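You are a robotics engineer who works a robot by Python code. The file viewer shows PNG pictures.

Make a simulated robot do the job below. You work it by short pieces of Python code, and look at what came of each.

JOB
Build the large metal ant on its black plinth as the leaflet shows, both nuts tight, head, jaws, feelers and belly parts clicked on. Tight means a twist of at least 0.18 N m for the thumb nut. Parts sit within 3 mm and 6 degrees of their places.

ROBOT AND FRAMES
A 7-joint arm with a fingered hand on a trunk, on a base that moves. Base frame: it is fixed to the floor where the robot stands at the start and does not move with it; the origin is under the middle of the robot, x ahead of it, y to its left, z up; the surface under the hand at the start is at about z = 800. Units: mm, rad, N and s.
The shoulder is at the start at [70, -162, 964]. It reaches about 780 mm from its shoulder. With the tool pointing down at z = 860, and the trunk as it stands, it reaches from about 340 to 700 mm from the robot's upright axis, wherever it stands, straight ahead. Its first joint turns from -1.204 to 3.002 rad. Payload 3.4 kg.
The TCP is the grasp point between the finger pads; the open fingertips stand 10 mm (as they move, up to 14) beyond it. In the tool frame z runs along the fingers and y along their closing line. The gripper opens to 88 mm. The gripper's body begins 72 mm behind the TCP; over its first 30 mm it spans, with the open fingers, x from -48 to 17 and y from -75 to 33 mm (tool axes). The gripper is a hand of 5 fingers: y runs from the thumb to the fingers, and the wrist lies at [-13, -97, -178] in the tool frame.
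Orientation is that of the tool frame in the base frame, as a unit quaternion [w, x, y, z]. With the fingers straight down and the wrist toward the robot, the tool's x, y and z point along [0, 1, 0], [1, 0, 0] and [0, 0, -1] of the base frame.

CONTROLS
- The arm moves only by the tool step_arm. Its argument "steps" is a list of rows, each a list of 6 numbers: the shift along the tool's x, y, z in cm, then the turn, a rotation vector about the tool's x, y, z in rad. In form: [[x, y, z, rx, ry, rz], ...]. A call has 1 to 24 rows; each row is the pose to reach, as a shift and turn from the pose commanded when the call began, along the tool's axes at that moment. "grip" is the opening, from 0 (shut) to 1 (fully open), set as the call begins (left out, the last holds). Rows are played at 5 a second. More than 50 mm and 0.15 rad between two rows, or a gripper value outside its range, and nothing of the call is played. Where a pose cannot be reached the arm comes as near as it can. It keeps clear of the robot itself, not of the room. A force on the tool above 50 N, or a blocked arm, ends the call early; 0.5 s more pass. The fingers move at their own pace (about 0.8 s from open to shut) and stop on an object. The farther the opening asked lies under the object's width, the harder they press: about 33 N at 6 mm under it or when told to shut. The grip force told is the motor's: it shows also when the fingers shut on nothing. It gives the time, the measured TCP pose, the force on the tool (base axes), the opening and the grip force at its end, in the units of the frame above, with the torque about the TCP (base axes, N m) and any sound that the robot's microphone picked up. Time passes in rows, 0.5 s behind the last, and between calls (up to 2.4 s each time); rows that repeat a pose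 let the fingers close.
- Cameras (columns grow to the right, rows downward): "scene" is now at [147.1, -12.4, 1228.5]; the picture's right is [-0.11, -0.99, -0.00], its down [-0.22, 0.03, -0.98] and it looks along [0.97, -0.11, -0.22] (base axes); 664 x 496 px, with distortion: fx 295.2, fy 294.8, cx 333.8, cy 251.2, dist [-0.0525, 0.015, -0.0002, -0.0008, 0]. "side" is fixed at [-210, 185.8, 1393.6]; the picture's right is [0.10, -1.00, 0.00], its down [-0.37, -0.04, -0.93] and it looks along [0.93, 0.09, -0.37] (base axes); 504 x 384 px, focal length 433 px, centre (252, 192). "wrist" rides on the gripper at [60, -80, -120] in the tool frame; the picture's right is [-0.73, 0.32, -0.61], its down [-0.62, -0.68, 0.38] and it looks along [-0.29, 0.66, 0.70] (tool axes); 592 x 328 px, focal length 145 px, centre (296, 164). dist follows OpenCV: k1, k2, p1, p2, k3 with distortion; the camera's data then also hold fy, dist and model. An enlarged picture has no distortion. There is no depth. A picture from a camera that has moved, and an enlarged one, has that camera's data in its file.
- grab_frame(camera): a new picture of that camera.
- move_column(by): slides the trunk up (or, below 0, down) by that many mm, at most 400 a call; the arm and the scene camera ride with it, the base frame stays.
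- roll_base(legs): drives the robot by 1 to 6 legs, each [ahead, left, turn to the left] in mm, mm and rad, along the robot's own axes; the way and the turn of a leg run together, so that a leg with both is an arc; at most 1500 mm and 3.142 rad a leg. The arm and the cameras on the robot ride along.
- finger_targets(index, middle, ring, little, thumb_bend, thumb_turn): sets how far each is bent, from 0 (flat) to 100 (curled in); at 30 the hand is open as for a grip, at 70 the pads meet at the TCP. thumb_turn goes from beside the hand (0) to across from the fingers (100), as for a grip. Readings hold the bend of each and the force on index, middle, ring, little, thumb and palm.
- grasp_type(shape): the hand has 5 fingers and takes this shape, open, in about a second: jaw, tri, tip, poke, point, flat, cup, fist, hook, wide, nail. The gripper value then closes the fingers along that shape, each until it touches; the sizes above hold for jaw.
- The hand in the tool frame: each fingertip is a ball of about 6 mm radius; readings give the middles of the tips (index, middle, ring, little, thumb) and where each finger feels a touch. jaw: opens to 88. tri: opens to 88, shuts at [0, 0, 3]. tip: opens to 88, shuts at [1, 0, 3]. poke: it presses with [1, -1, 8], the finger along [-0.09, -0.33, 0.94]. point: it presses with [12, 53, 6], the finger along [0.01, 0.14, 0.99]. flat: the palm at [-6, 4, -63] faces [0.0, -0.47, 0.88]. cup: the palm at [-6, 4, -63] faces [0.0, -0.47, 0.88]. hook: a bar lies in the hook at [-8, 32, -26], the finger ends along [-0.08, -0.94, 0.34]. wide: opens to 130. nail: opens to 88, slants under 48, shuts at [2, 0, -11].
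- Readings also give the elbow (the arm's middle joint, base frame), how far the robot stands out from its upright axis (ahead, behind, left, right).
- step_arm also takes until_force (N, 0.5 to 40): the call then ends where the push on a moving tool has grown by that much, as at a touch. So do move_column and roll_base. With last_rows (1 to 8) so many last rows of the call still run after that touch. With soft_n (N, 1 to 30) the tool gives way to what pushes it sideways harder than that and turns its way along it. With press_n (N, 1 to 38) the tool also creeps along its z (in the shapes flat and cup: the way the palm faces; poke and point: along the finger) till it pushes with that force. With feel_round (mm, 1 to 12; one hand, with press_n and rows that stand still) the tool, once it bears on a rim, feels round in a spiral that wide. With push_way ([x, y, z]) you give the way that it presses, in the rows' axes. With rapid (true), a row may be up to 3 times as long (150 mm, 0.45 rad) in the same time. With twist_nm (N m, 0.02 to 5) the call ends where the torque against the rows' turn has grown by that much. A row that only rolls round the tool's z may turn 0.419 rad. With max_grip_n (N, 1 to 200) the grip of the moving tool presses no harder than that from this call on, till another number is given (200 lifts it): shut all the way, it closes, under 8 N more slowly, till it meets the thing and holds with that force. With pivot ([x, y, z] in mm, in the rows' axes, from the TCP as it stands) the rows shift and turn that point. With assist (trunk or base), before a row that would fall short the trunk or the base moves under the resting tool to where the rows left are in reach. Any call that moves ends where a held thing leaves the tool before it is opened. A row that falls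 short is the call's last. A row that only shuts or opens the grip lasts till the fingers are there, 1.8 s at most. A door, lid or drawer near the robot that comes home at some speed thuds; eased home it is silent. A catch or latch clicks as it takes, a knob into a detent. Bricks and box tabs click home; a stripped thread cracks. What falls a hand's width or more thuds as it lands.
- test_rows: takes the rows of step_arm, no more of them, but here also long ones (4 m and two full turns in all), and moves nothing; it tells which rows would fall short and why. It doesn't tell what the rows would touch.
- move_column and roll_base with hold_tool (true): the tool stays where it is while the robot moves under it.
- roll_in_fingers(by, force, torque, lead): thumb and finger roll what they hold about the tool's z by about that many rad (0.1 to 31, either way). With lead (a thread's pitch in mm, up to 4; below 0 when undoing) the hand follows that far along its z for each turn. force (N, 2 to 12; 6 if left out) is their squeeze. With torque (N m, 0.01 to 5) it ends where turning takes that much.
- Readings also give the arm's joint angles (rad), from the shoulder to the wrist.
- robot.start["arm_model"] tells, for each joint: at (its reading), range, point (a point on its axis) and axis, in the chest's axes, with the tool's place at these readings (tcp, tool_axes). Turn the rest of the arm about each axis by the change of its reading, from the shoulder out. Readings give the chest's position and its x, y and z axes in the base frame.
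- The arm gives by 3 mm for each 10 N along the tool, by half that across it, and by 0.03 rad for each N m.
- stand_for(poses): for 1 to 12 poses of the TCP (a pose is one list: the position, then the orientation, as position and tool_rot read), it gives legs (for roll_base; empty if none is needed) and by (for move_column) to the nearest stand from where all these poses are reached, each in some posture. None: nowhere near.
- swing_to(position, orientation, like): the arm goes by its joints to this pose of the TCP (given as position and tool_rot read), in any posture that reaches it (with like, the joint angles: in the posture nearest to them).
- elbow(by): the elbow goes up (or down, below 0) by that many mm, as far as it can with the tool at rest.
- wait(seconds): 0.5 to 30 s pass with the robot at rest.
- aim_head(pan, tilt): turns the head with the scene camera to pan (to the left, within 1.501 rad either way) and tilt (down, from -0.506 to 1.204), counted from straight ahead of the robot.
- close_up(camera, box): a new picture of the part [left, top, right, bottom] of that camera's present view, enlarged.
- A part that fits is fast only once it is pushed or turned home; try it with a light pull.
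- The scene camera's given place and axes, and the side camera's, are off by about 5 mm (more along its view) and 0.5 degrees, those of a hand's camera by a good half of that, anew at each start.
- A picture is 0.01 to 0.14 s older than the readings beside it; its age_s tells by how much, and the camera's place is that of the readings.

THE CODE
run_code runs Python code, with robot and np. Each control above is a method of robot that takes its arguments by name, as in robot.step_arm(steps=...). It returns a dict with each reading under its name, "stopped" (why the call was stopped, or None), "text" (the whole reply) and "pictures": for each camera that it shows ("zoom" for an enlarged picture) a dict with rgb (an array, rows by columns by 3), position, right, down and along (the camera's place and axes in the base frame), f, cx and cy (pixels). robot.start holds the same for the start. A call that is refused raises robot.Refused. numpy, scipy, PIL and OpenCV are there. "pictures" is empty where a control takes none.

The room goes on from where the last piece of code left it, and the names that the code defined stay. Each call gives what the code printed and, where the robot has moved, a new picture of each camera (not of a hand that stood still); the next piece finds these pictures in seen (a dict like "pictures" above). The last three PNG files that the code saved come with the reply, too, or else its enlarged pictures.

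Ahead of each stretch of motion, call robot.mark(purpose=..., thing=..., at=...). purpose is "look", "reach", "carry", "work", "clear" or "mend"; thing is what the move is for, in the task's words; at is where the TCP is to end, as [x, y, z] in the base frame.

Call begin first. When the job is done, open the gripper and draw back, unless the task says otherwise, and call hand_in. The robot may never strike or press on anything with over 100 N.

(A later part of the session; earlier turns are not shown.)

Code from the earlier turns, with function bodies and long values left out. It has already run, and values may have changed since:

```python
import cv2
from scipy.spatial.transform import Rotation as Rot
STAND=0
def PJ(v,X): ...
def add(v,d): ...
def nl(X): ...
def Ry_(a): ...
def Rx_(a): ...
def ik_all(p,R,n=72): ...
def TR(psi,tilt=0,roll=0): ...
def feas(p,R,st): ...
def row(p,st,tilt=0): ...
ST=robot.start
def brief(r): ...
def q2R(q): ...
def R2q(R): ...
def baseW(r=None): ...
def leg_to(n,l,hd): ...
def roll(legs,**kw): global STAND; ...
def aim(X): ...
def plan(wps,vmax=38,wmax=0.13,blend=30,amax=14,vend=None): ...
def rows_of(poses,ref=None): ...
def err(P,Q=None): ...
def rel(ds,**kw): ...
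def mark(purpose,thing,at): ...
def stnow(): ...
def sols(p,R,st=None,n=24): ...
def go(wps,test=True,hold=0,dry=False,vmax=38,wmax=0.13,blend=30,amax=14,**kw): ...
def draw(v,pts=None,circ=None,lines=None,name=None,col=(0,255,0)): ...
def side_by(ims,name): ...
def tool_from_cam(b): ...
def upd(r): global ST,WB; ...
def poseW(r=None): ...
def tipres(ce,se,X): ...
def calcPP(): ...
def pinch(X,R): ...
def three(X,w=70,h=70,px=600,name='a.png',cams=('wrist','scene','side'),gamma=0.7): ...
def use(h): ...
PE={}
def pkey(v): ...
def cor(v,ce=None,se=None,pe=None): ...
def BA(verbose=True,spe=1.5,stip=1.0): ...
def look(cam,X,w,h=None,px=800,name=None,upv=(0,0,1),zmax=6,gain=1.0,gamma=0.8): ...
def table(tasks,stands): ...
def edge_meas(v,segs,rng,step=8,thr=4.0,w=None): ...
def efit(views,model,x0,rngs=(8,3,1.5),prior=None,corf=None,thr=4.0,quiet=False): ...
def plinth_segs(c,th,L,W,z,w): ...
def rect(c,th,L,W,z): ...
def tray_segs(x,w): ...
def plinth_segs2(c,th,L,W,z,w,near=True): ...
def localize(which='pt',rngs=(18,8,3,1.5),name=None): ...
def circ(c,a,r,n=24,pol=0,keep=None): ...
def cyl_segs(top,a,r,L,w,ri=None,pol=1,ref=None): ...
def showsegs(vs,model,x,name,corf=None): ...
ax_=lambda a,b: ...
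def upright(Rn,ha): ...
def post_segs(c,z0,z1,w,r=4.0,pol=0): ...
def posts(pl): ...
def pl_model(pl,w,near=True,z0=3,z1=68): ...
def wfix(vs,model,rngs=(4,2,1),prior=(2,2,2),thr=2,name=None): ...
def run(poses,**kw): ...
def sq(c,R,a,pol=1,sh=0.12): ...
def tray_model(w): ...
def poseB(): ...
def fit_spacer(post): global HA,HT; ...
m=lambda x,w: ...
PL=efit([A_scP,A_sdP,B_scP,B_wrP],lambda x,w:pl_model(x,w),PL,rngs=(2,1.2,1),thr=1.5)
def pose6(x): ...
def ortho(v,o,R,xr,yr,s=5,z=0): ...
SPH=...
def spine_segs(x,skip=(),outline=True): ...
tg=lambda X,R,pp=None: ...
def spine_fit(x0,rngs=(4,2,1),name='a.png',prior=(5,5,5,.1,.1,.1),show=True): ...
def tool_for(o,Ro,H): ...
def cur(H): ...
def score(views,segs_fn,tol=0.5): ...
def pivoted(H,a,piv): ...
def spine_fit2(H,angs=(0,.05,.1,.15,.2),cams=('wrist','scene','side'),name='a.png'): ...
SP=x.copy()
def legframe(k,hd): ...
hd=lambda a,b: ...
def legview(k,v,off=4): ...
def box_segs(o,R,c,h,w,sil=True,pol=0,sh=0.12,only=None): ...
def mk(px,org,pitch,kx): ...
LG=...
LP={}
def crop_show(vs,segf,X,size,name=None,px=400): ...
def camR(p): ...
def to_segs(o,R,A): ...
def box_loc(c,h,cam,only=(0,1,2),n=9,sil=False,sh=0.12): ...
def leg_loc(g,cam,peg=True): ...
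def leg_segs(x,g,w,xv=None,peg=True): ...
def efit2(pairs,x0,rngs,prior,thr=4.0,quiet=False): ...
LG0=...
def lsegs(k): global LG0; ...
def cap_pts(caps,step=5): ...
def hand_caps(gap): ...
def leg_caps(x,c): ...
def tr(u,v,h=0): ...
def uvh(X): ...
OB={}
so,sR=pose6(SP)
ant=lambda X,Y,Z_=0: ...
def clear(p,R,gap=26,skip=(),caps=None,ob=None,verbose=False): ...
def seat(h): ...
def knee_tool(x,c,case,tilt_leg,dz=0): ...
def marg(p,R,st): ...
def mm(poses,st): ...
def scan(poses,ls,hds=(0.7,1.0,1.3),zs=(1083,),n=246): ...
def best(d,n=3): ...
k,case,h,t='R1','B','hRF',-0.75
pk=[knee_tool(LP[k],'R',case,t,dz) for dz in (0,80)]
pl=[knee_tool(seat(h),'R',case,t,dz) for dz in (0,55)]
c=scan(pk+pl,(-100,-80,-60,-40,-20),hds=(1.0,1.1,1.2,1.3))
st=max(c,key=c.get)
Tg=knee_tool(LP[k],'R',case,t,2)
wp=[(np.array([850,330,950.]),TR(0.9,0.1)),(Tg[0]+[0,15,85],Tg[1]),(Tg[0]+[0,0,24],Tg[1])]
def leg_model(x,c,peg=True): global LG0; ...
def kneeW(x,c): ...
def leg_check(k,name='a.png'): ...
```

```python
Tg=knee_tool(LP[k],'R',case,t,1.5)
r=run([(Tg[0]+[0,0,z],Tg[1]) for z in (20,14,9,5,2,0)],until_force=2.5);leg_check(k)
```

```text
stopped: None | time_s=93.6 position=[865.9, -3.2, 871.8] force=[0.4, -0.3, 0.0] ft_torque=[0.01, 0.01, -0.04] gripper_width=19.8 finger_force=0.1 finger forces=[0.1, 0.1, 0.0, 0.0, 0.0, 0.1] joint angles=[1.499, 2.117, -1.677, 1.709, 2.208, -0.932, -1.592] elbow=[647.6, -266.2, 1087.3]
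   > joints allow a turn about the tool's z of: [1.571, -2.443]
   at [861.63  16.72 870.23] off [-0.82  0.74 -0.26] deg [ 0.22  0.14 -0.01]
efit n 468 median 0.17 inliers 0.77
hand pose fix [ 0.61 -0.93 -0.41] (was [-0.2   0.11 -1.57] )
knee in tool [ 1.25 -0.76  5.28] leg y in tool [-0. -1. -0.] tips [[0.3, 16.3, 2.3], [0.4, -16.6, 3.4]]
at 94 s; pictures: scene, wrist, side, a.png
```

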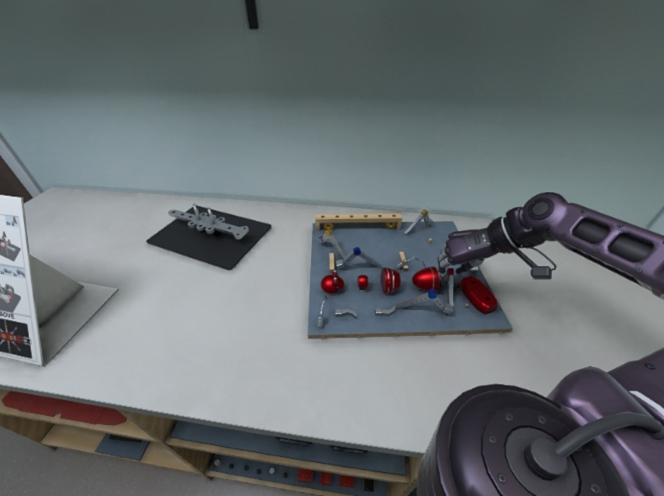

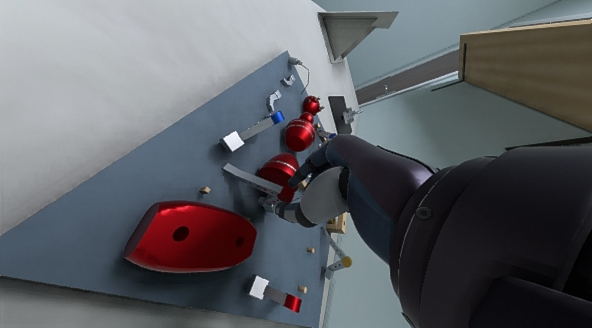

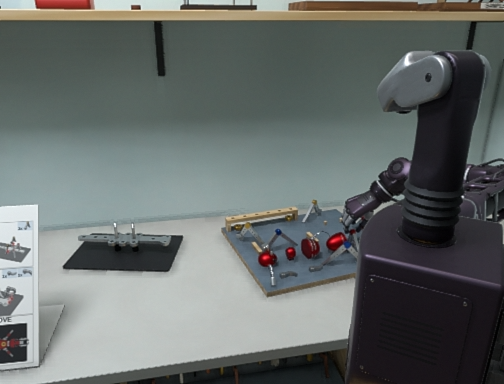

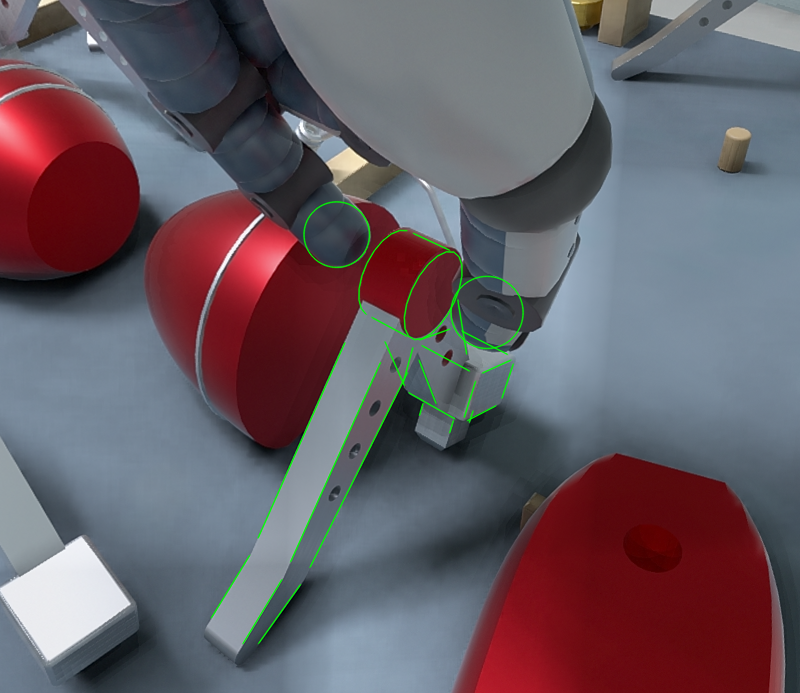

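```python
def grip_close(f,n=2):
    r=rel([[0,0,0]],grip=0,max_grip_n=f)
    if min(r['finger forces'][0],r['finger forces'][4])<0.7*f: r=rel([[0,0,0]]*n,grip=0,max_grip_n=f)
    print(r['fingertips']);return r
def inhand(x): p,R=poseW();o,Ro=pose6(x);return (R.T@(o-p),R.T@Ro)
def leg_fit(c,H,cams=('wrist','scene','side'),name='a.png',starts=((0,0,0),),rngs=(3,2,1,0.6),size=120,extra=None):
    global LG0;LG0=[LG[c]]
    x0=cur(H);o,Rl=pose6(x0);X=o+Rl@[LG[c][0]*0.9,0,2]
    vs=[look(cm,X,size,size,px=800 if cm=='wrist' else 600) for cm in cams];best=None;K=np.array([LG[c][0],0,LG[c][1]])
    def xk(y): R=Rot.from_euler('ZYX',y[3:]).as_matrix();return np.concatenate([y[:3]-R@K,y[3:]])
    y0=np.concatenate([o+Rl@K,x0[3:]]);fn=lambda y,w,yv:leg_segs(xk(y),LG[c],w,xk(yv))
    for s in starts:
        y=y0.copy();y[3:]+=s;y=efit2([(v,fn) for v in vs],y,rngs,(1.5,1.5,1.5,.1,.1,.1),quiet=True);sc_=score(vs,lambda w:fn(y,w,y),0.35)
        if len(starts)>1: print(s,sc_,end='; ')
        if best is None or sc_>best[0]: best=(sc_,y)
    y=efit2([(v,fn) for v in vs],best[1],(0.6,),(1.5,1.5,1.5,.1,.1,.1));x=xk(y);p,R=poseW()
    print('leg',x[:3],np.degrees(x[3:]),'knee in tool',R.T@(y[:3]-p))
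    crop_show(vs,lambda w:fn(y,w,y)+(extra(w) if extra else []),X,size,name,px=600)
    return x,inhand(x),vs
HL=inhand(LP[k]);r=grip_close(15)
mark('carry','near red leg to the near front socket',knee_tool(seat(h),'R',case,t)[0])
r=rel([[0,0,z] for z in (3,10,24,42,58,66)])
x,HL,vs=leg_fit('R',HL,cams=('wrist','scene'),starts=[(0,0,0),(.06,0,0),(-.06,0,0),(0,0,.06),(0,0,-.06),(0,.08,0)])
```

```text
stopped: None | time_s=95.1 position=[865.7, -3.2, 871.8] force=[-0.1, -0.2, -0.3] ft_torque=[0.01, -0.03, -0.03] gripper_width=4.9 finger_force=15.2 finger forces=[14.0, 0.0, 0.0, 0.0, 13.9, 0.0] joint angles=[1.499, 2.117, -1.677, 1.709, 2.208, -0.932, -1.592] elbow=[647.6, -266.2, 1087.3]
   > mean force: [0.05, 0.1, 0.3]
   > touch: [[0.7, 4.7, 2.6], -, -, -, [-0.6, -3.6, 2.6]]
   > joints allow a turn about the tool's z of: [1.571, -2.443]
   at [862.27  15.7  871.39]
[[1.2, 8.5, 3.1], [-7.1, -2.8, -45.0], [-21.2, -6.0, -49.9], [-30.0, -6.2, -55.6], [0.7, -8.5, 2.3]]
stopped: None | time_s=96.8 position=[866.0, -4.2, 936.6] force=[0.0, 0.1, 0.0] ft_torque=[0.04, 0.01, -0.01] gripper_width=4.9 finger_force=14.6 finger forces=[13.9, 0.0, 0.0, 0.0, 13.9, 0.0] joint angles=[1.443, 2.135, -1.436, 1.71, 2.203, -1.093, -1.475] elbow=[642.3, -266.7, 1102.9]
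   > touch: [[1.0, 4.4, 2.9], -, -, -, [0.0, -3.5, 2.9]]
   > joints allow a turn about the tool's z of: [0.873, -2.094]
   at [862.51  16.01 935.59]
(0, 0, 0) 316; (0.06, 0, 0) 316; (-0.06, 0, 0) 104; (0, 0, 0.06) 316; (0, 0, -0.06) 107; (0, 0.08, 0) 316; efit n 360 median 0.07 inliers 0.92
leg [875.67  19.81 893.48] [-154.66  -22.44    2.95] knee in tool [ 1.83 -0.65  2.42]
at 97 s; pictures: scene, wrist, side, a.png
```

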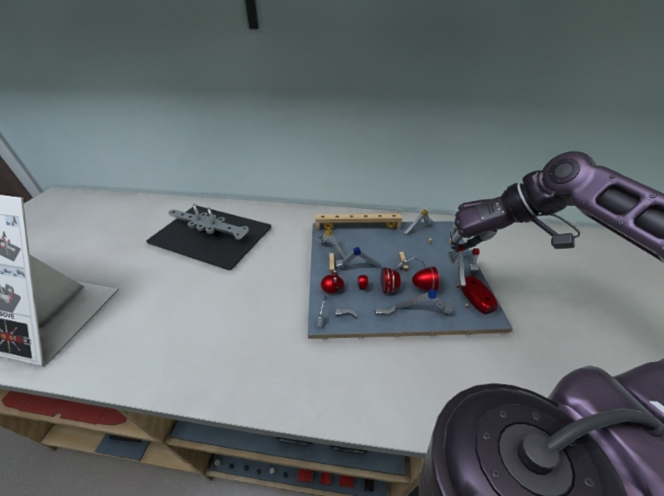

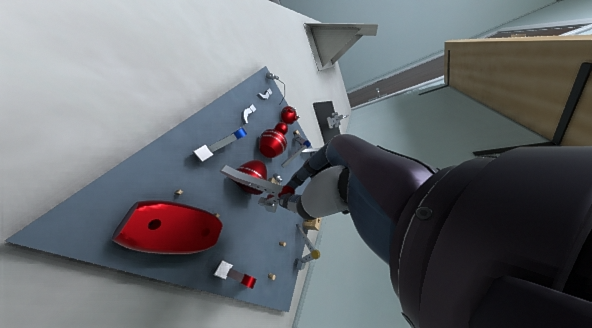

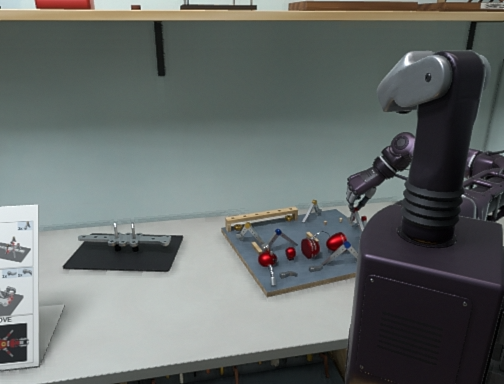

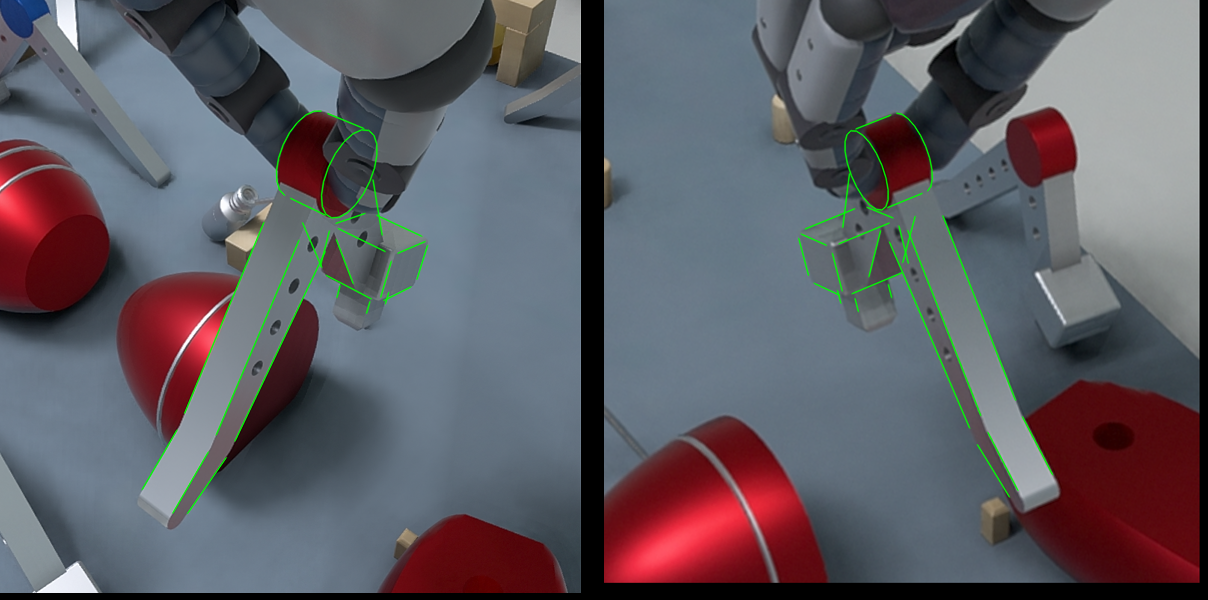

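```python
def vfix(v,model,rngs=(2.5,1.2,0.7)):
    """turn a still camera's picture a hair so that the fixed model fits in it"""
    def cf(v,x):
        w=cor(v);Q=Rot.from_rotvec(w['right']*x[0]+w['down']*x[1]).as_matrix();w.update(right=Q@w['right'],down=Q@w['down'],along=Q@w['along']);return w
    x=efit([v],lambda x,w:model(w),[0,0],rngs=rngs,prior=(.003,.003),corf=cf,quiet=True)
    Q=Rot.from_rotvec(v['right']*x[0]+v['down']*x[1]).as_matrix();v.update(right=Q@v['right'],down=Q@v['down'],along=Q@v['along'])
    return np.round(x*np.linalg.norm(cor(v)['position']-so),2)
SKIP=['sp1','sp2']
def ant_model(w): return spine_segs(SP,skip=SKIP)+post_segs(posts(PL)[0],851,876,w)+post_segs(posts(PL)[1],851,876,w)
def ant_fix(name=None,refit=False):
    global SP,so,sR
    v=look('wrist',so,330,260,px=1300,gamma=0.7)
    wfix([v],lambda w:ant_model(w)+plinth_segs2(PL[:2],*PL[2:],w,False),rngs=(3,1.5,0.8),name=name)
    return v
def leg_fit(c,H,cams=('wrist','scene','side'),name='a.png',starts=((0,0,0),),rngs=(3,2,1,0.6),size=120,extra=None,fix=None,show=None):
    global LG0;LG0=[LG[c]]
    x0=cur(H);o,Rl=pose6(x0);X=o+Rl@[LG[c][0]*0.8,0,0]
    vs=[look(cm,X,size*(1 if cm=='wrist' else 1.4),size,px=900 if cm=='wrist' else 840) for cm in cams];best=None;K=np.array([LG[c][0],0,LG[c][1]])
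    if fix: print('view fixes',[vfix(v,fix).tolist() for v in vs if v['cam']!='wrist'])
    def xk(y): R=Rot.from_euler('ZYX',y[3:]).as_matrix();return np.concatenate([y[:3]-R@K,y[3:]])
    y0=np.concatenate([o+Rl@K,x0[3:]]);fn=lambda y,w,yv:leg_segs(xk(y),LG[c],w,xk(yv))
    for s in starts:
        y=y0.copy();y[3:]+=s;y=efit2([(v,fn) for v in vs],y,rngs,(1.5,1.5,1.5,.1,.1,.1),quiet=True);sc_=score(vs,lambda w:fn(y,w,y),0.35)
        if len(starts)>1: print(sc_,end='; ')
        if best is None or sc_>best[0]: best=(sc_,y)
    y=efit2([(v,fn) for v in vs],best[1],(0.6,),(1.5,1.5,1.5,.1,.1,.1));x=xk(y);p,R=poseW()
    print('leg',x[:3],np.degrees(x[3:]),'knee in tool',R.T@(y[:3]-p))
    crop_show(vs,lambda w:fn(y,w,y)+(extra(w) if extra else []),x[:3]+[0,0,0] if show else X,show or size,name,px=600)
    return x,inhand(x),vs
def rel_seat(x,h):
    o,R=pose6(x);o2,R2=pose6(seat(h));print('peg root in socket frame',R2.T@(o-o2),'tip',R2.T@(o+R@[0,0,-10.5]-o2),'yaw,pitch,roll',np.degrees(Rot.from_matrix(R2.T@R).as_euler('ZYX')))
def over(h,dz,H,pitch=0,dxy=(0,0)): o,R=pose6(seat(h));return tool_for(o+R@[dxy[0],dxy[1],dz],R@Ry_(pitch),H)
STS=[(0,0,0),(.05,0,0),(-.05,0,0),(0,0,.05),(0,0,-.05),(0,.07,0),(0,-.07,0)]
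p,R=poseW();T=over(h,24,HL)
wp=[(p+[-5,10,30],R),(T[0]+[-10,-50,62],T[1]),(T[0]+[0,0,30],T[1]),T]
r=go(wp,blend=22,vmax=36,amax=11)
ant_fix();x,HL,vs=leg_fit('R',HL,starts=STS,fix=ant_model,extra=lambda w:sq(ant(*SPH[h]),pose6(seat(h))[1],8.55),show=70);rel_seat(x,h)
```

```text
stopped: None | time_s=102.1 position=[784.5, 562.5, 907.9] force=[0.7, 0.1, 0.8] ft_torque=[-0.01, 0.0, 0.01] gripper_width=4.8 finger_force=15.5 finger forces=[13.2, 0.0, 0.0, 0.1, 13.1, 0.1] joint angles=[1.337, 0.572, -1.129, 0.829, 1.518, -0.696, -1.309] elbow=[687.5, 159.9, 1025.9]
   > touch: [[1.3, 5.5, 3.5], -, -, -, [0.7, -3.5, 2.2]]
   > joints allow a turn about the tool's z of: [0.175, -0.349]
   at [764.35 579.64 906.43] off [ 0.11 -0.7   1.48] deg [ 0.17 -0.02 -0.01]
efit n 474 median 0.07 inliers 0.95
hand pose fix [-0.36  0.13  0.37] (was [-0.4  -0.19 -1.47] )
view fixes [[-0.06, -0.14], [0.09, -0.18]]
127; 133; 403; 126; 405; 110; 402; efit n 503 median 0.08 inliers 0.91
leg [784.81 600.22 872.87] [-140.51   -1.35   -4.38] knee in tool [ 1.96 -0.06  3.74]
peg root in socket frame [-0.03 -0.34 25.75] tip [ 0.14 -1.16 15.28] yaw,pitch,roll [-4.75 -1.35 -4.38]
at 102 s; pictures: scene, wrist, side, a.png
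```

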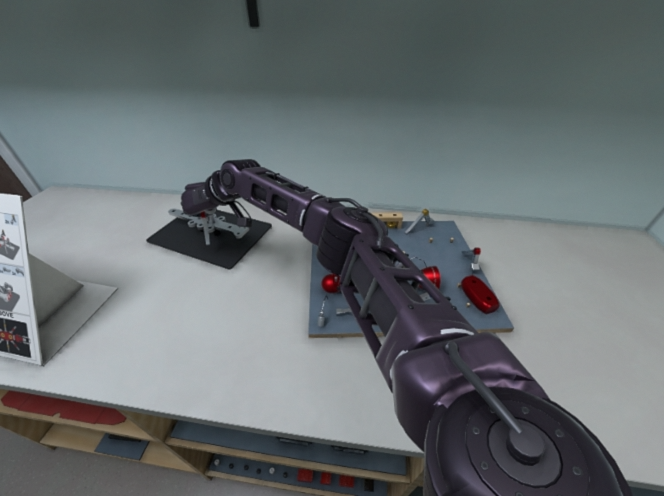

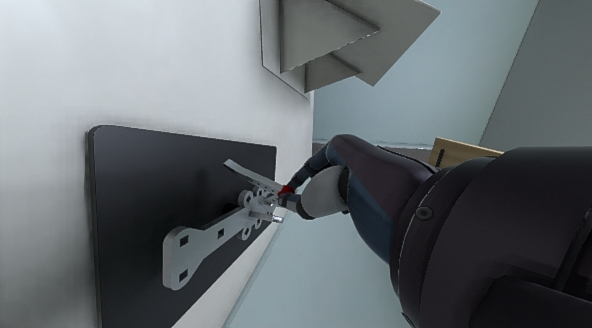

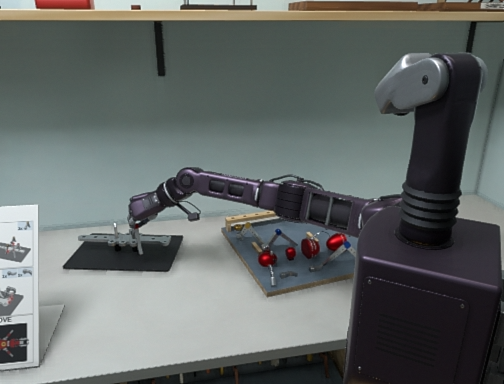

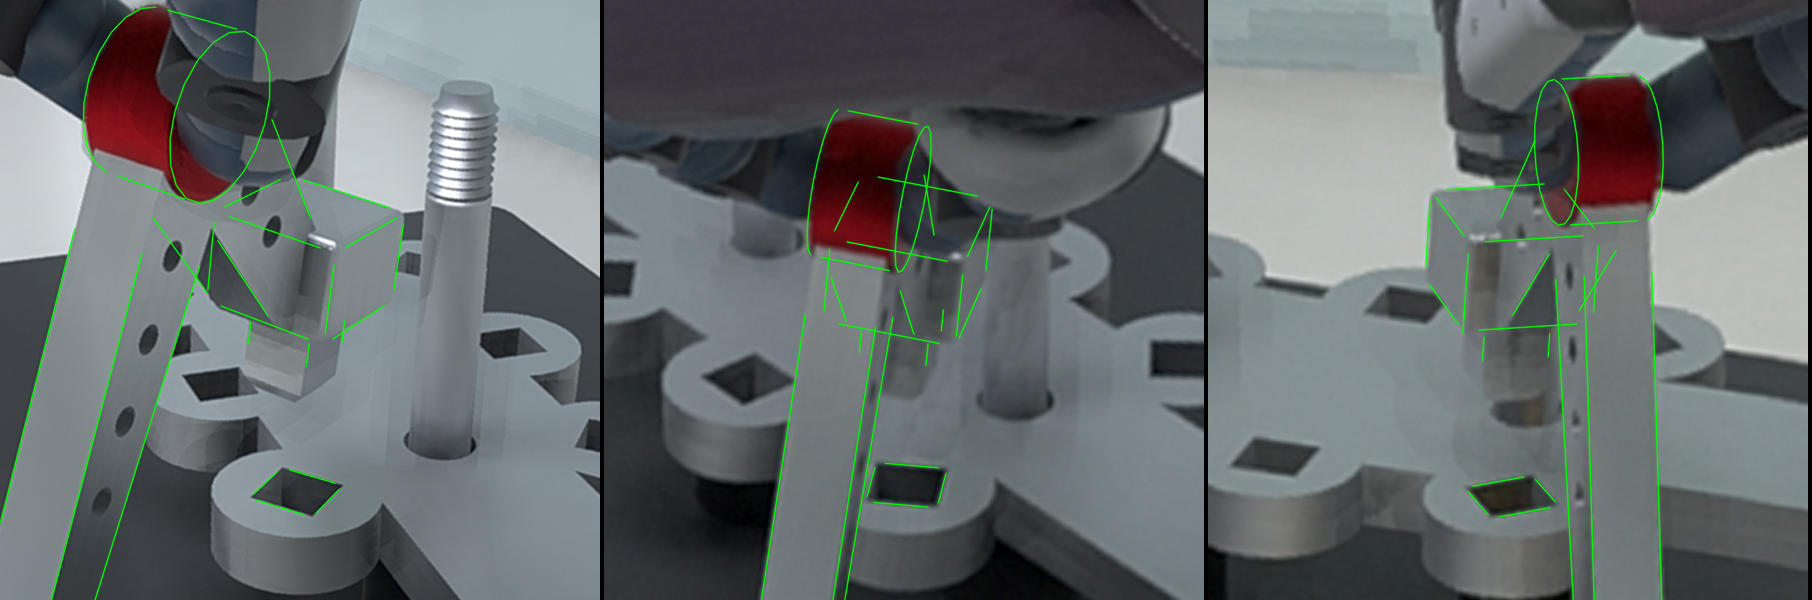

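```python
def chk(c,h,starts=((0,0,0),),cams=('wrist','scene','side'),show=60):
    global HL,XL,VS
    ant_fix();XL,HL,VS=leg_fit(c,HL,cams=cams,starts=starts,fix=ant_model,extra=lambda w:sq(ant(*SPH[h]),pose6(seat(h))[1],8.55),show=show);rel_seat(XL,h)
r=go([over(h,13.5,HL)],amax=6,vmax=12,wmax=0.05)
chk('R',h,STS)
```

```text
stopped: None | time_s=103.5 position=[784.0, 562.7, 894.1] force=[-0.9, -1.1, -0.4] ft_torque=[0.01, -0.02, 0.0] gripper_width=4.8 finger_force=14.5 finger forces=[13.8, 0.1, 0.1, 0.0, 13.7, 0.0] joint angles=[1.335, 0.536, -1.112, 0.75, 1.564, -0.75, -1.491] elbow=[679.3, 166.1, 1025.8]
   > touch: [[1.4, 4.3, 2.9], -, -, -, [1.2, -4.0, 2.8]]
   > joints allow a turn about the tool's z of: [0.349, -0.175]
   at [763.84 580.49 893.4 ] off [-0.06  1.09 -2.04] deg [-0.08  0.18 -0.12]
efit n 482 median 0.06 inliers 0.94
hand pose fix [-0.75  0.17  0.98] (was [-0.38  0.47 -0.7 ] )
view fixes [[-0.01, -0.14], [0.1, -0.19]]
390; 390; 391; 390; 390; 390; 390; efit n 477 median 0.08 inliers 0.91
leg [784.79 600.87 860.71] [-134.5     0.08    1.24] knee in tool [ 1.54 -0.05  3.58]
peg root in socket frame [-0.47 -0.83 13.59] tip [-0.49 -0.6   3.09] yaw,pitch,roll [1.25 0.08 1.24]
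at 104 s; pictures: scene, wrist, side, a.png
```

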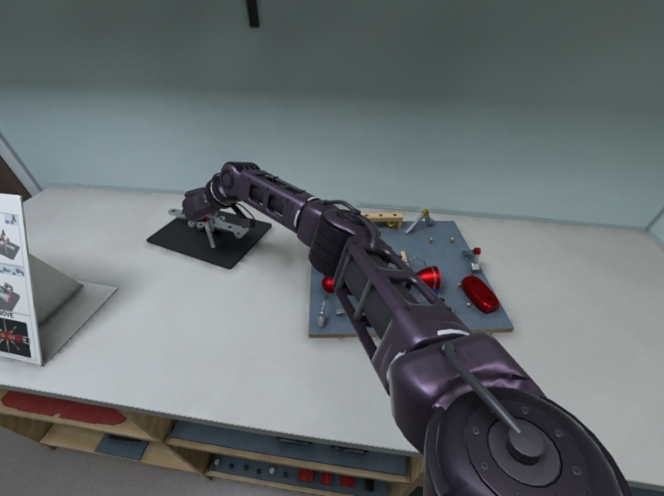

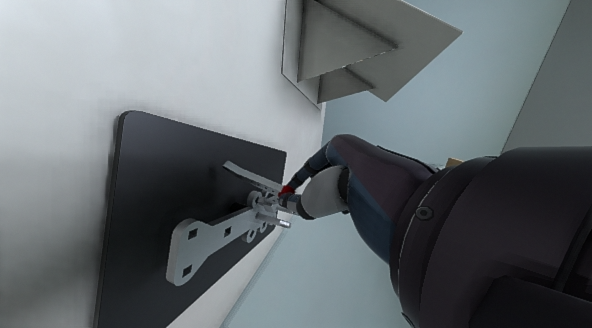

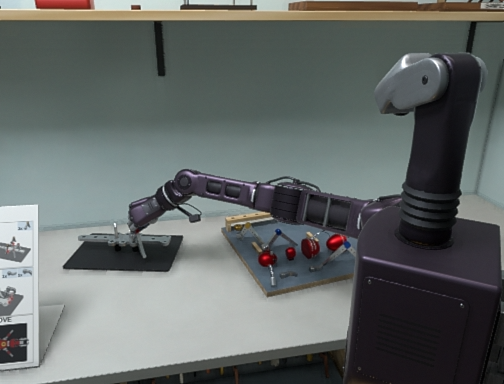

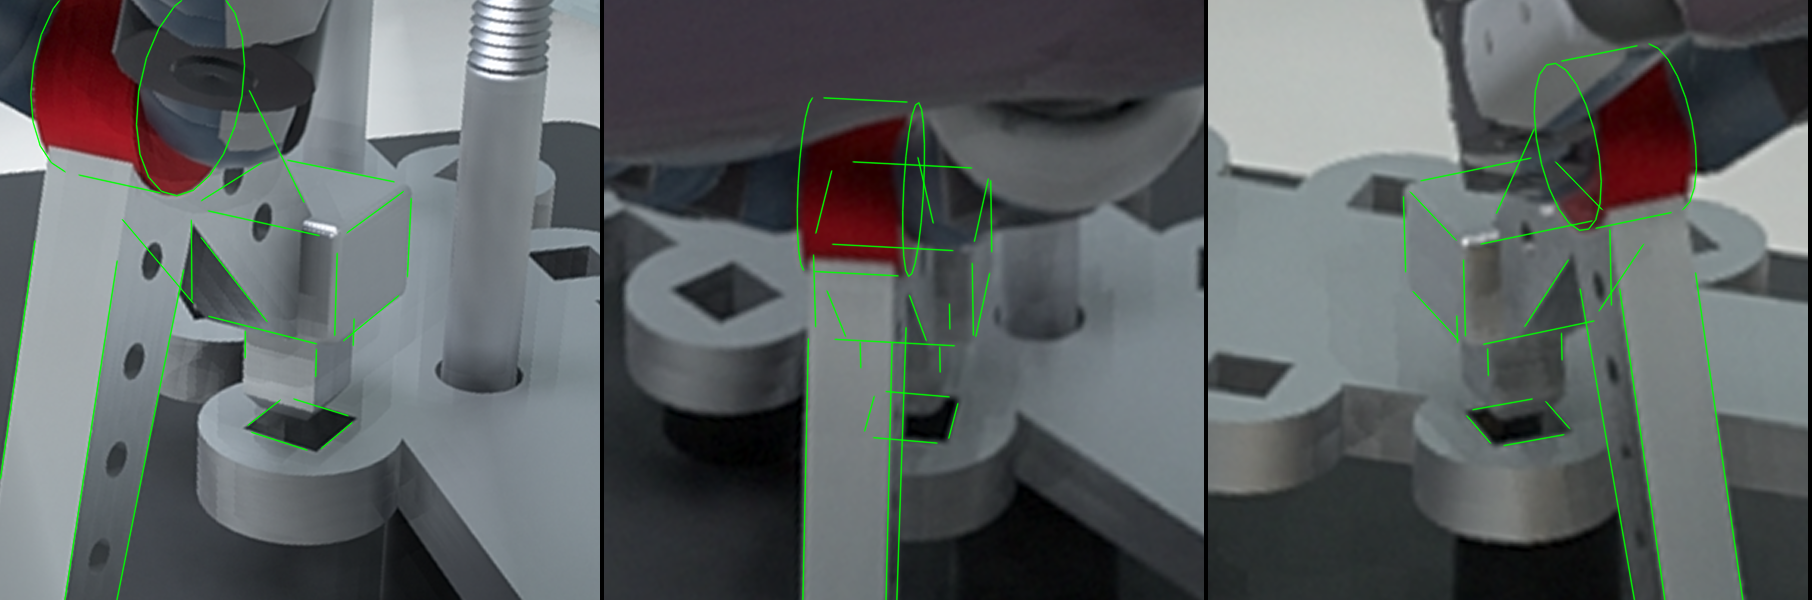

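```python
r=run([over(h,z,HL) for z in (13,11.5,9.5,7,4,1.5,0,-0.7)],until_force=3)
chk('R',h,STS[:1]+STS[5:])
```

```text
stopped: None | time_s=105.5 position=[783.7, 559.0, 879.9] force=[0.0, -0.1, 0.5] ft_torque=[0.01, 0.01, 0.01] gripper_width=4.8 finger_force=14.9 finger forces=[13.9, 0.0, 0.0, 0.0, 13.7, 0.0] joint angles=[1.297, 0.543, -1.1, 0.764, 1.56, -0.714, -1.478] elbow=[678.7, 166.3, 1013.7]
   > touch: [[1.3, 5.7, 3.5], -, -, -, [0.6, -3.8, 2.8]]
   > joints allow a turn about the tool's z of: [0.349, -0.349]
   at [764.25 576.85 879.11] off [ 0.43 -2.36 -1.73] deg [-0.13  0.02  0.25]
efit n 475 median 0.07 inliers 0.90
hand pose fix [-0.41  2.12  0.85] (was [ 0.23  0.53 -0.79] )
view fixes [[0.04, -0.41], [0.08, -0.23]]
397; 399; 398; efit n 479 median 0.07 inliers 0.94
leg [785.3  600.27 847.55] [-135.13    2.01   -0.06] knee in tool [1.32 0.03 3.51]
peg root in socket frame [-0.42 -0.04  0.43] tip [ -0.79  -0.06 -10.06] yaw,pitch,roll [ 0.62  2.01 -0.06]
at 105 s; pictures: scene, wrist, side, a.png
```

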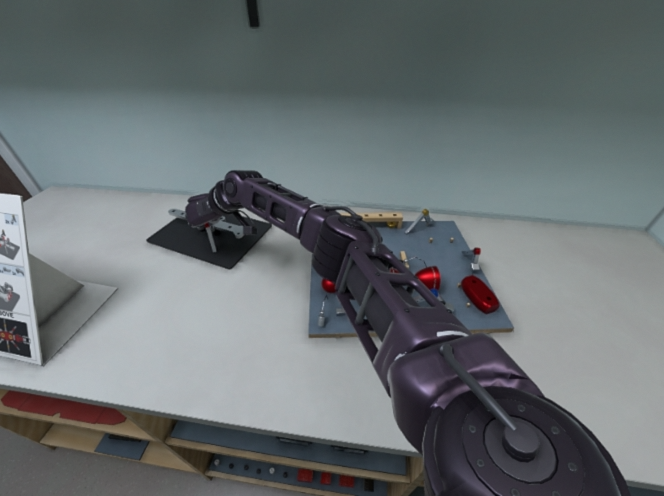

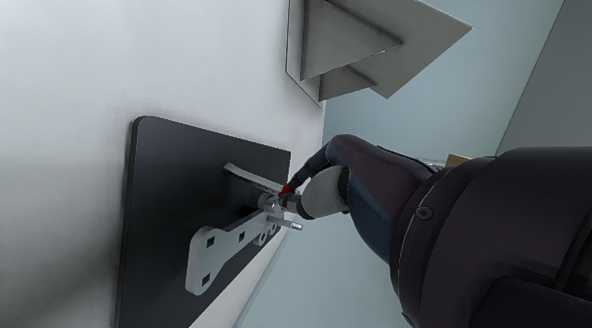

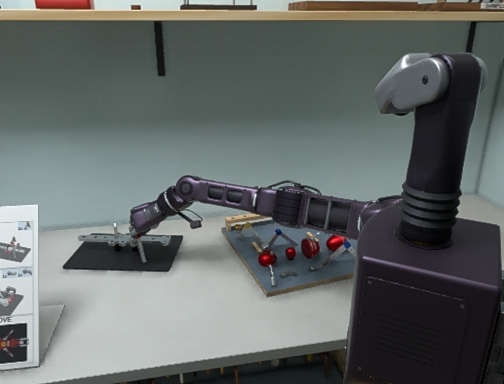

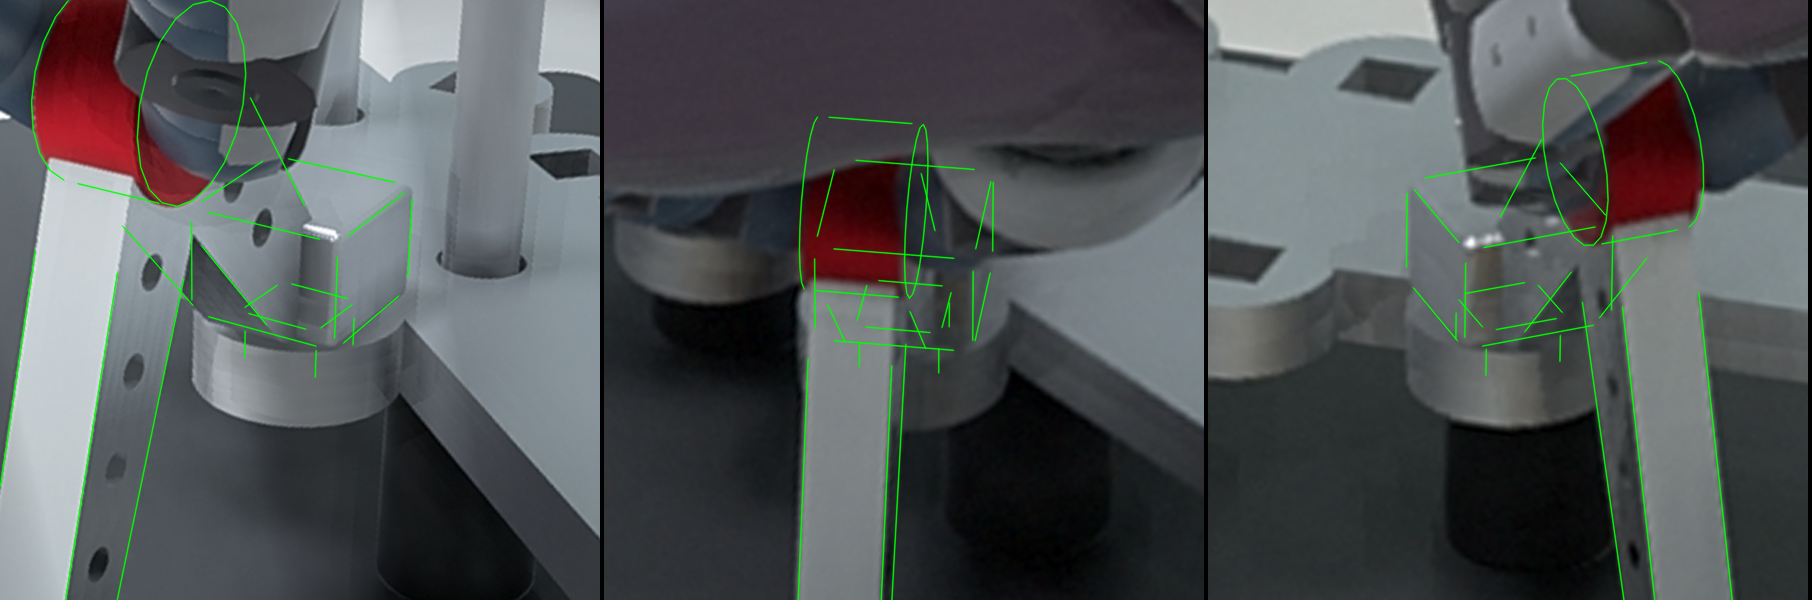

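```python
def release(thing,op=24,up=(5,16,34,52,62),side=(0,0)):
    mark('clear',thing,poseW()[0]+[side[0],side[1],up[-1]])
    return rel([[0,0,0]]*2+[[side[0]*z/up[-1],side[1]*z/up[-1],z] for z in up],grip=op/88)
def seated(k,h,name='a.png',cams=('wrist','scene','side')):
    c=k[0];ant_fix();x,_,vs=leg_fit(c,inhand(seat(h)),cams=cams,fix=ant_model,name=name,rngs=(2,1,0.6));rel_seat(x,h);LP[k]=x;OB[k]=leg_caps(x,c)
release('near red leg');seated('R1','hRF')
k,case,h='R2','A','hLF'
for t in (-0.7,-0.5,-0.3):
    pk=[knee_tool(LP[k],k[0],case,t,dz) for dz in (0,80)];pl=[knee_tool(seat(h),k[0],case,t,dz) for dz in (0,55)]
    kw=dict(hds=(0.9,1.05,1.2,1.35,1.5));a=scan(pk,range(-400,301,50),**kw);b=scan(pl,range(-400,301,50),**kw);c={s:min(a[s],b[s]) for s in b}
    print('t %.2f'%t,'pick',best(a,2),'place',best(b,2),'both',best(c,3),'now',mm(pk,stnow()),mm(pl,stnow()),clear(*pk[0],34,(k,)),clear(*pl[0],34,(k,)))
```

```text
stopped: None | time_s=108.1 position=[783.1, 561.0, 941.3] force=[-0.2, -0.5, 0.3] ft_torque=[-0.01, 0.04, -0.01] gripper_width=23.8 finger_force=0.0 finger forces=[0.1, 0.0, 0.0, 0.0, 0.1, 0.0] joint angles=[1.412, 0.562, -1.134, 0.798, 1.546, -0.801, -1.393] elbow=[685.6, 163.8, 1049.7]
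   > joints allow a turn about the tool's z of: [0.349, -0.349]
   at [763.43 578.39 939.86]
efit n 552 median 0.11 inliers 0.89
hand pose fix [-0.15  0.94  0.19] (was [ 0.05  0.09 -1.44] )
view fixes [[-0.28, -0.19], [-0.09, -0.11]]
efit n 549 median 0.11 inliers 0.95
leg [785.47 600.57 847.38] [-134.04    2.36   -0.03] knee in tool [43.73 -2.03 47.45]
peg root in socket frame [-0.75 -0.13  0.26] tip [ -1.19  -0.15 -10.23] yaw,pitch,roll [ 1.72  2.36 -0.03]
t -0.70 pick [((-400, 0.9, 1083), 0.61), ((-350, 0.9, 1083), 0.58)] place [((300, 1.5, 1083), 0.52), ((250, 1.5, 1083), 0.42)] both [((0, 1.35, 1083), 0.13), ((0, 1.5, 1083), 0.07), ((50, 1.2, 1083), 0.07)] now 0.3696372701245427 -1 [(28.2, 'thorax')] [(13.9, 'posts')]
t -0.50 pick [((-400, 0.9, 1083), 0.58), ((-300, 1.2, 1083), 0.57)] place [((250, 1.5, 1083), 0.56), ((300, 1.5, 1083), 0.55)] both [((0, 1.35, 1083), 0.16), ((0, 1.5, 1083), 0.03), ((50, 1.2, 1083), 0.01)] now 0.3609726703172078 -1 [(36.6, 'thorax')] [(21.9, 'posts')]
t -0.30 pick [((-400, 0.9, 1083), 0.6), ((-250, 1.2, 1083), 0.58)] place [((300, 1.5, 1083), 0.58), ((250, 1.5, 1083), 0.58)] both [((0, 1.35, 1083), 0.03), ((-50, 1.5, 1083), 0.01), ((-400, 0.9, 1083), -1.0)] now 0.38857574681451545 -1 [(42.1, 'floor')] [(29.4, 'posts')]
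at 108 s; pictures: scene, wrist, side, a.png
```

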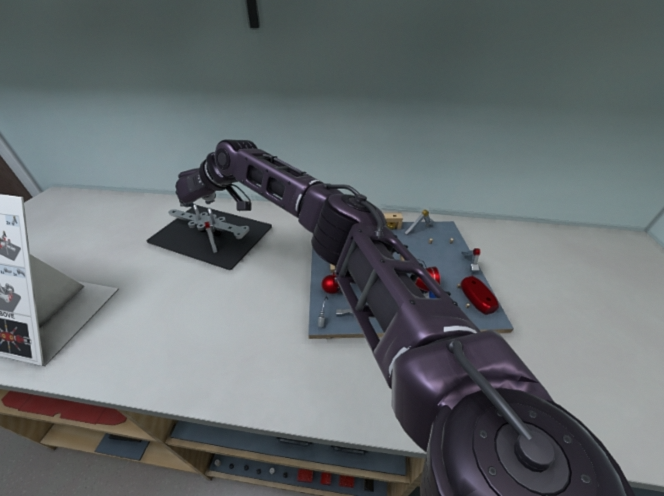

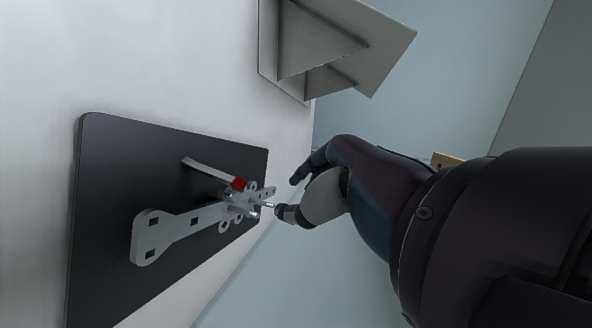

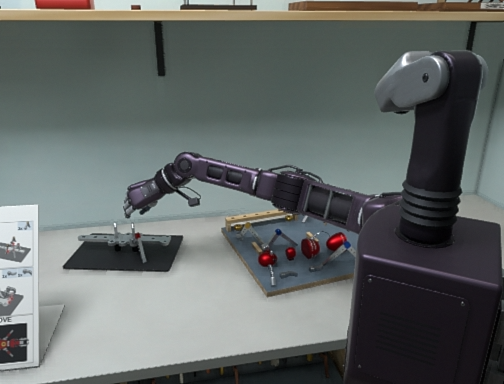

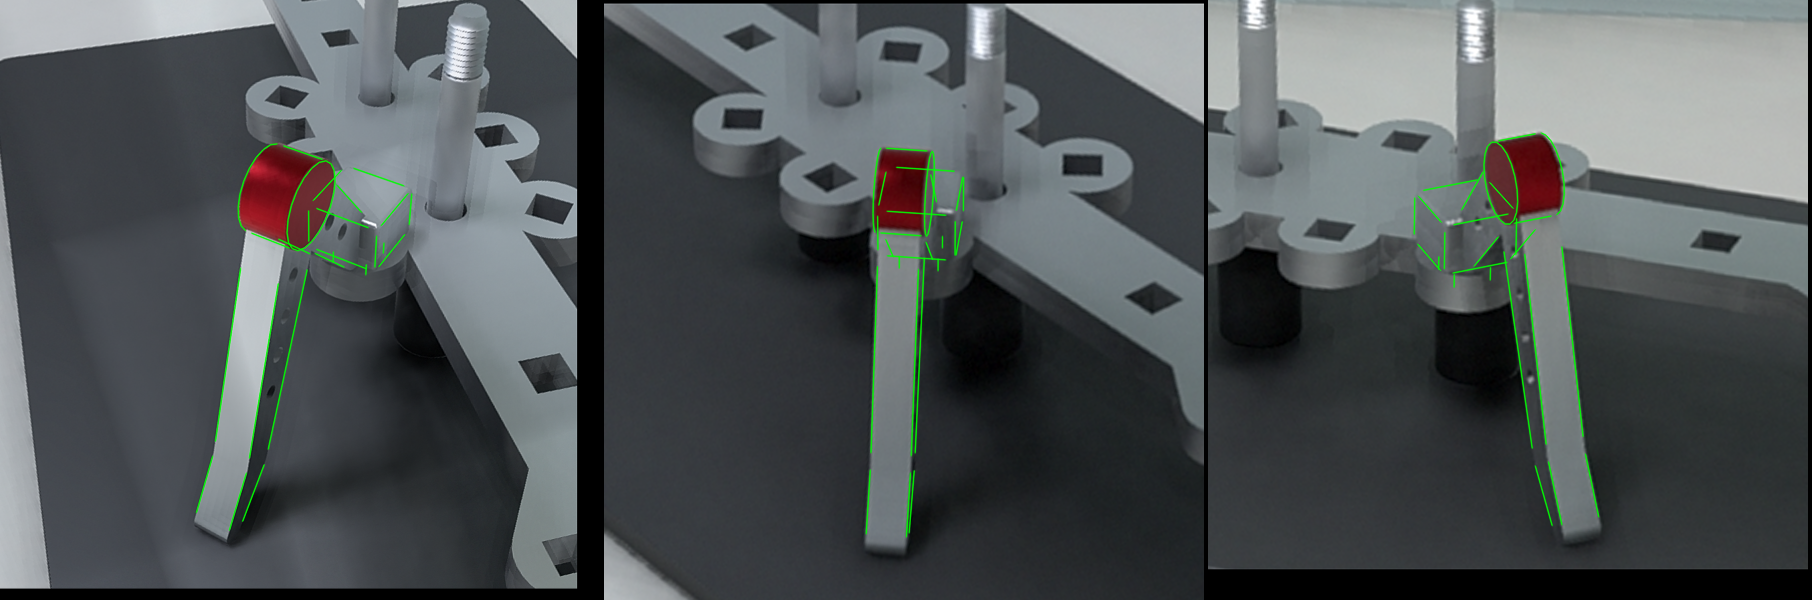

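```python
def rebase(c,deg,dx=0,dz=0):
    a=np.radians(deg);g=LG[c].copy();P=np.vstack([g[:2],g[2:22].reshape(10,2)])
    P=np.column_stack([P[:,0]*np.cos(a)+P[:,1]*np.sin(a)+dx,-P[:,0]*np.sin(a)+P[:,1]*np.cos(a)+dz]);g[:22]=P.ravel()
    for k in LP:
        if k[0]==c:
            kn=kneeW(LP[k],c);LP[k]=LP[k].copy();LP[k][4]-=a;LP[k][:3]=kn-pose6(LP[k])[1]@[g[0],0,g[1]]
    LG[c]=g;print(c,g[:2],P[[7,10]])
rebase('R',2.2,-0.3,0.1);rebase('Y',1.2,-0.1)
k,case,h='R2','A','hLF'
for t in (-0.3,-0.15,0):
    pk=[knee_tool(LP[k],k[0],case,t,dz) for dz in (0,80)];pl=[knee_tool(seat(h),k[0],case,t,dz) for dz in (0,55)]
    print(t,mm(pk,stnow()),{s[1:3]:round(v,2) for s,v in scan(pl,(30,70,110,150),hds=(1.2,1.4)).items()})
t=-0.2
def approach(k,case,t,mids,op=26,dz=24):
    Tg=knee_tool(LP[k],k[0],case,t,1.0);wp=mids+[(Tg[0]+[0,0,75],Tg[1]),(Tg[0]+[0,0,dz],Tg[1])]
    cl=min(clear(*a,op+12,skip=(k,)) for a in plan(wp));print('clearance',cl);assert cl[0][0]>8
    mark('reach',{'R':'red','Y':'yellow','B':'blue'}[k[0]]+' leg',Tg[0]);go(wp,grip=op/88,blend=22);leg_check(k)
approach(k,case,t,[(np.array([850,300,960.]),TR(2.0,-0.7))])
```

```text
R [29.14 29.76] [[ 57.83 -33.73]
 [ 53.29 -36.23]]
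Y [35.57 29.93] [[ 71.2  -34.02]
 [ 66.76 -36.39]]
-0.3 0.42588818757148095 {(30, 1.2): np.float64(0.24), (30, 1.4): np.float64(0.4), (70, 1.2): np.float64(0.42), (70, 1.4): np.float64(0.35), (110, 1.2): np.float64(0.39), (110, 1.4): np.float64(0.37), (150, 1.2): np.float64(0.42), (150, 1.4): np.float64(0.3)}
-0.15 0.3567342681532215 {(30, 1.2): np.float64(0.22), (30, 1.4): np.float64(0.44), (70, 1.2): np.float64(0.47), (70, 1.4): np.float64(0.45), (110, 1.2): np.float64(0.49), (110, 1.4): np.float64(0.38), (150, 1.2): np.float64(0.43), (150, 1.4): np.float64(0.33)}
0 0.20613041828795042 {(30, 1.2): np.float64(0.18), (30, 1.4): np.float64(0.5), (70, 1.2): np.float64(0.52), (70, 1.4): np.float64(0.46), (110, 1.2): np.float64(0.49), (110, 1.4): np.float64(0.45), (150, 1.2): np.float64(0.52), (150, 1.4): np.float64(0.34)}
clearance [(48.9, 'R1')]
stopped: None | time_s=113.4 position=[953.3, -53.0, 896.8] force=[0.0, -0.2, 0.0] ft_torque=[0.02, 0.01, 0.0] gripper_width=25.4 finger_force=0.1 finger forces=[0.0, 0.0, 0.1, 0.0, 0.1, 0.0] joint angles=[1.616, 2.096, -1.682, 1.375, 2.321, -0.983, -1.998] elbow=[651.4, -262.5, 1066.8]
   > joints allow a turn about the tool's z of: [1.745, -1.92]
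   at [949.86 -30.74 894.9 ] off [-3.06 -3.04  1.43] deg [-0.21 -0.15 -0.37]
efit n 382 median 0.30 inliers 0.66
hand pose fix [ 3.07  2.25 -3.61] (was [-0.73  0.01 -1.9 ] )
knee in tool [15.38 -0.03 22.75] leg y in tool [ 0.    1.   -0.01] tips [[0.5, 19.1, 3.9], [-0.3, -20.6, 2.9]]
at 113 s; pictures: scene, wrist, side, a.png
```

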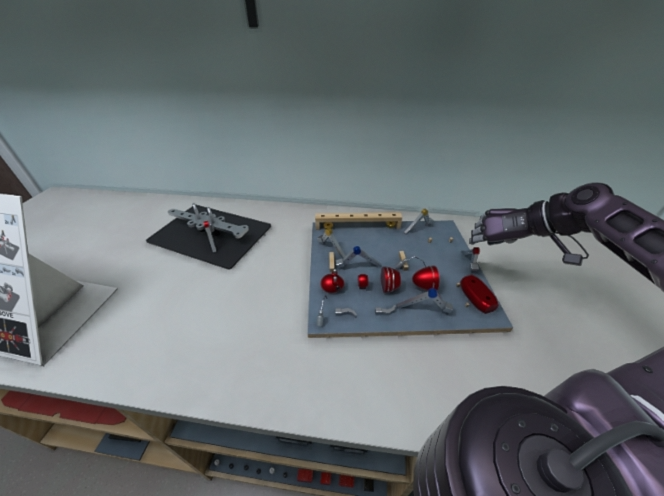

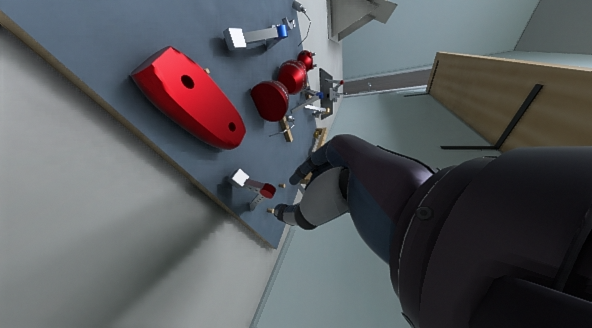

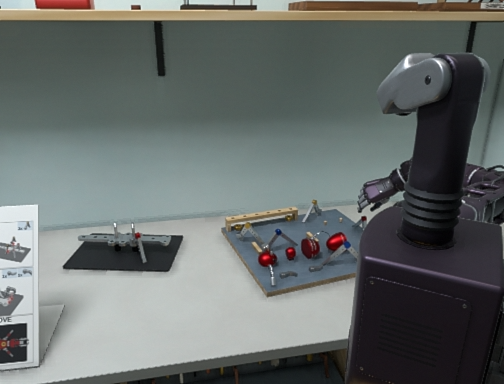

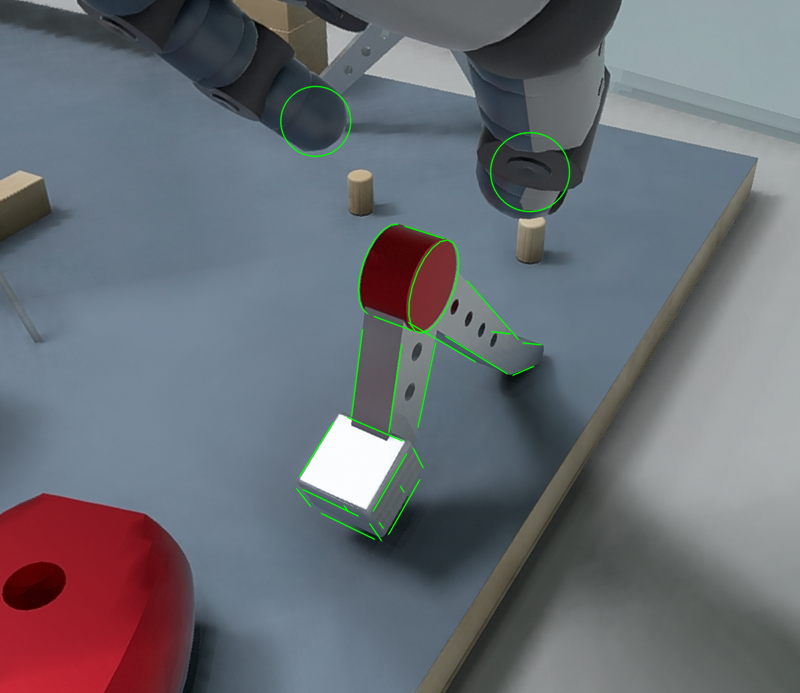

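```python
def tray_fix(name=None,extra=None):
    kk=tuple(np.round(ST['position'],0))+(STAND,);PE.pop(kk,None)
    p=poseW()[0];v2=look('wrist',[p[0],p[1],816],520,440,px=1200)
    wfix([v2],lambda w:tray_model(w)+(extra(w) if extra else []),rngs=(3,1.5,0.8),prior=(.7,.7,.7),name=name);return v2
def leg_check(k,name='a.png',refit=True):
    global LG0
    c=k[0];v2=tray_fix();X=kneeW(LP[k],c);v=look('wrist',X-[0,0,18],150,130,px=800);LG0=[LG[c]]
    x=efit2([(v,lambda x,w,xv:leg_segs(x,LG[c],w,xv))],LP[k],(2,1.2,0.7),(.4,.4,.15,.03,.002,.002));X2=kneeW(x,c);print('leg moved',X2-X,np.degrees(x[3:]-LP[k][3:]))
    if refit: LP[k]=x
    p,R=poseW();tips=np.array(ST['fingertips'])@R.T+p;o,Rl=pose6(x)
    print('knee in tool',R.T@(X2-p),'leg y in tool',R.T@Rl[:,1],'tips',np.array(ST['fingertips'])[[0,4]].tolist())
    a=draw(v,circ=[(t,6) for t in tips[[0,4]]],lines=[np.array(s[:2]) for s in leg_model(x,c)(cor(v))])
    b=draw(v2,lines=[np.array(s[:2]) for s in tray_model(cor(v2)) if min((np.array(s[:2])-cor(v2)['position'])@v2['along'])>20]);side_by([cv2.resize(a,None,fx=.8,fy=.8),cv2.resize(b,None,fx=.545,fy=.545)],name)
leg_check(k)
```

```text
efit n 165 median 0.29 inliers 0.79
hand pose fix [-0.84 -0.98  0.44] (was [-0.73  0.01 -1.9 ] )
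efit n 151 median 0.10 inliers 0.87
leg moved [-1.13  0.95  0.95] [-0.38  0.19 -1.05]
knee in tool [13.85  2.84 27.7 ] leg y in tool [0.   1.   0.01] tips [[0.5, 19.1, 3.9], [-0.3, -20.6, 2.9]]
at 113 s; pictures: a.png
```

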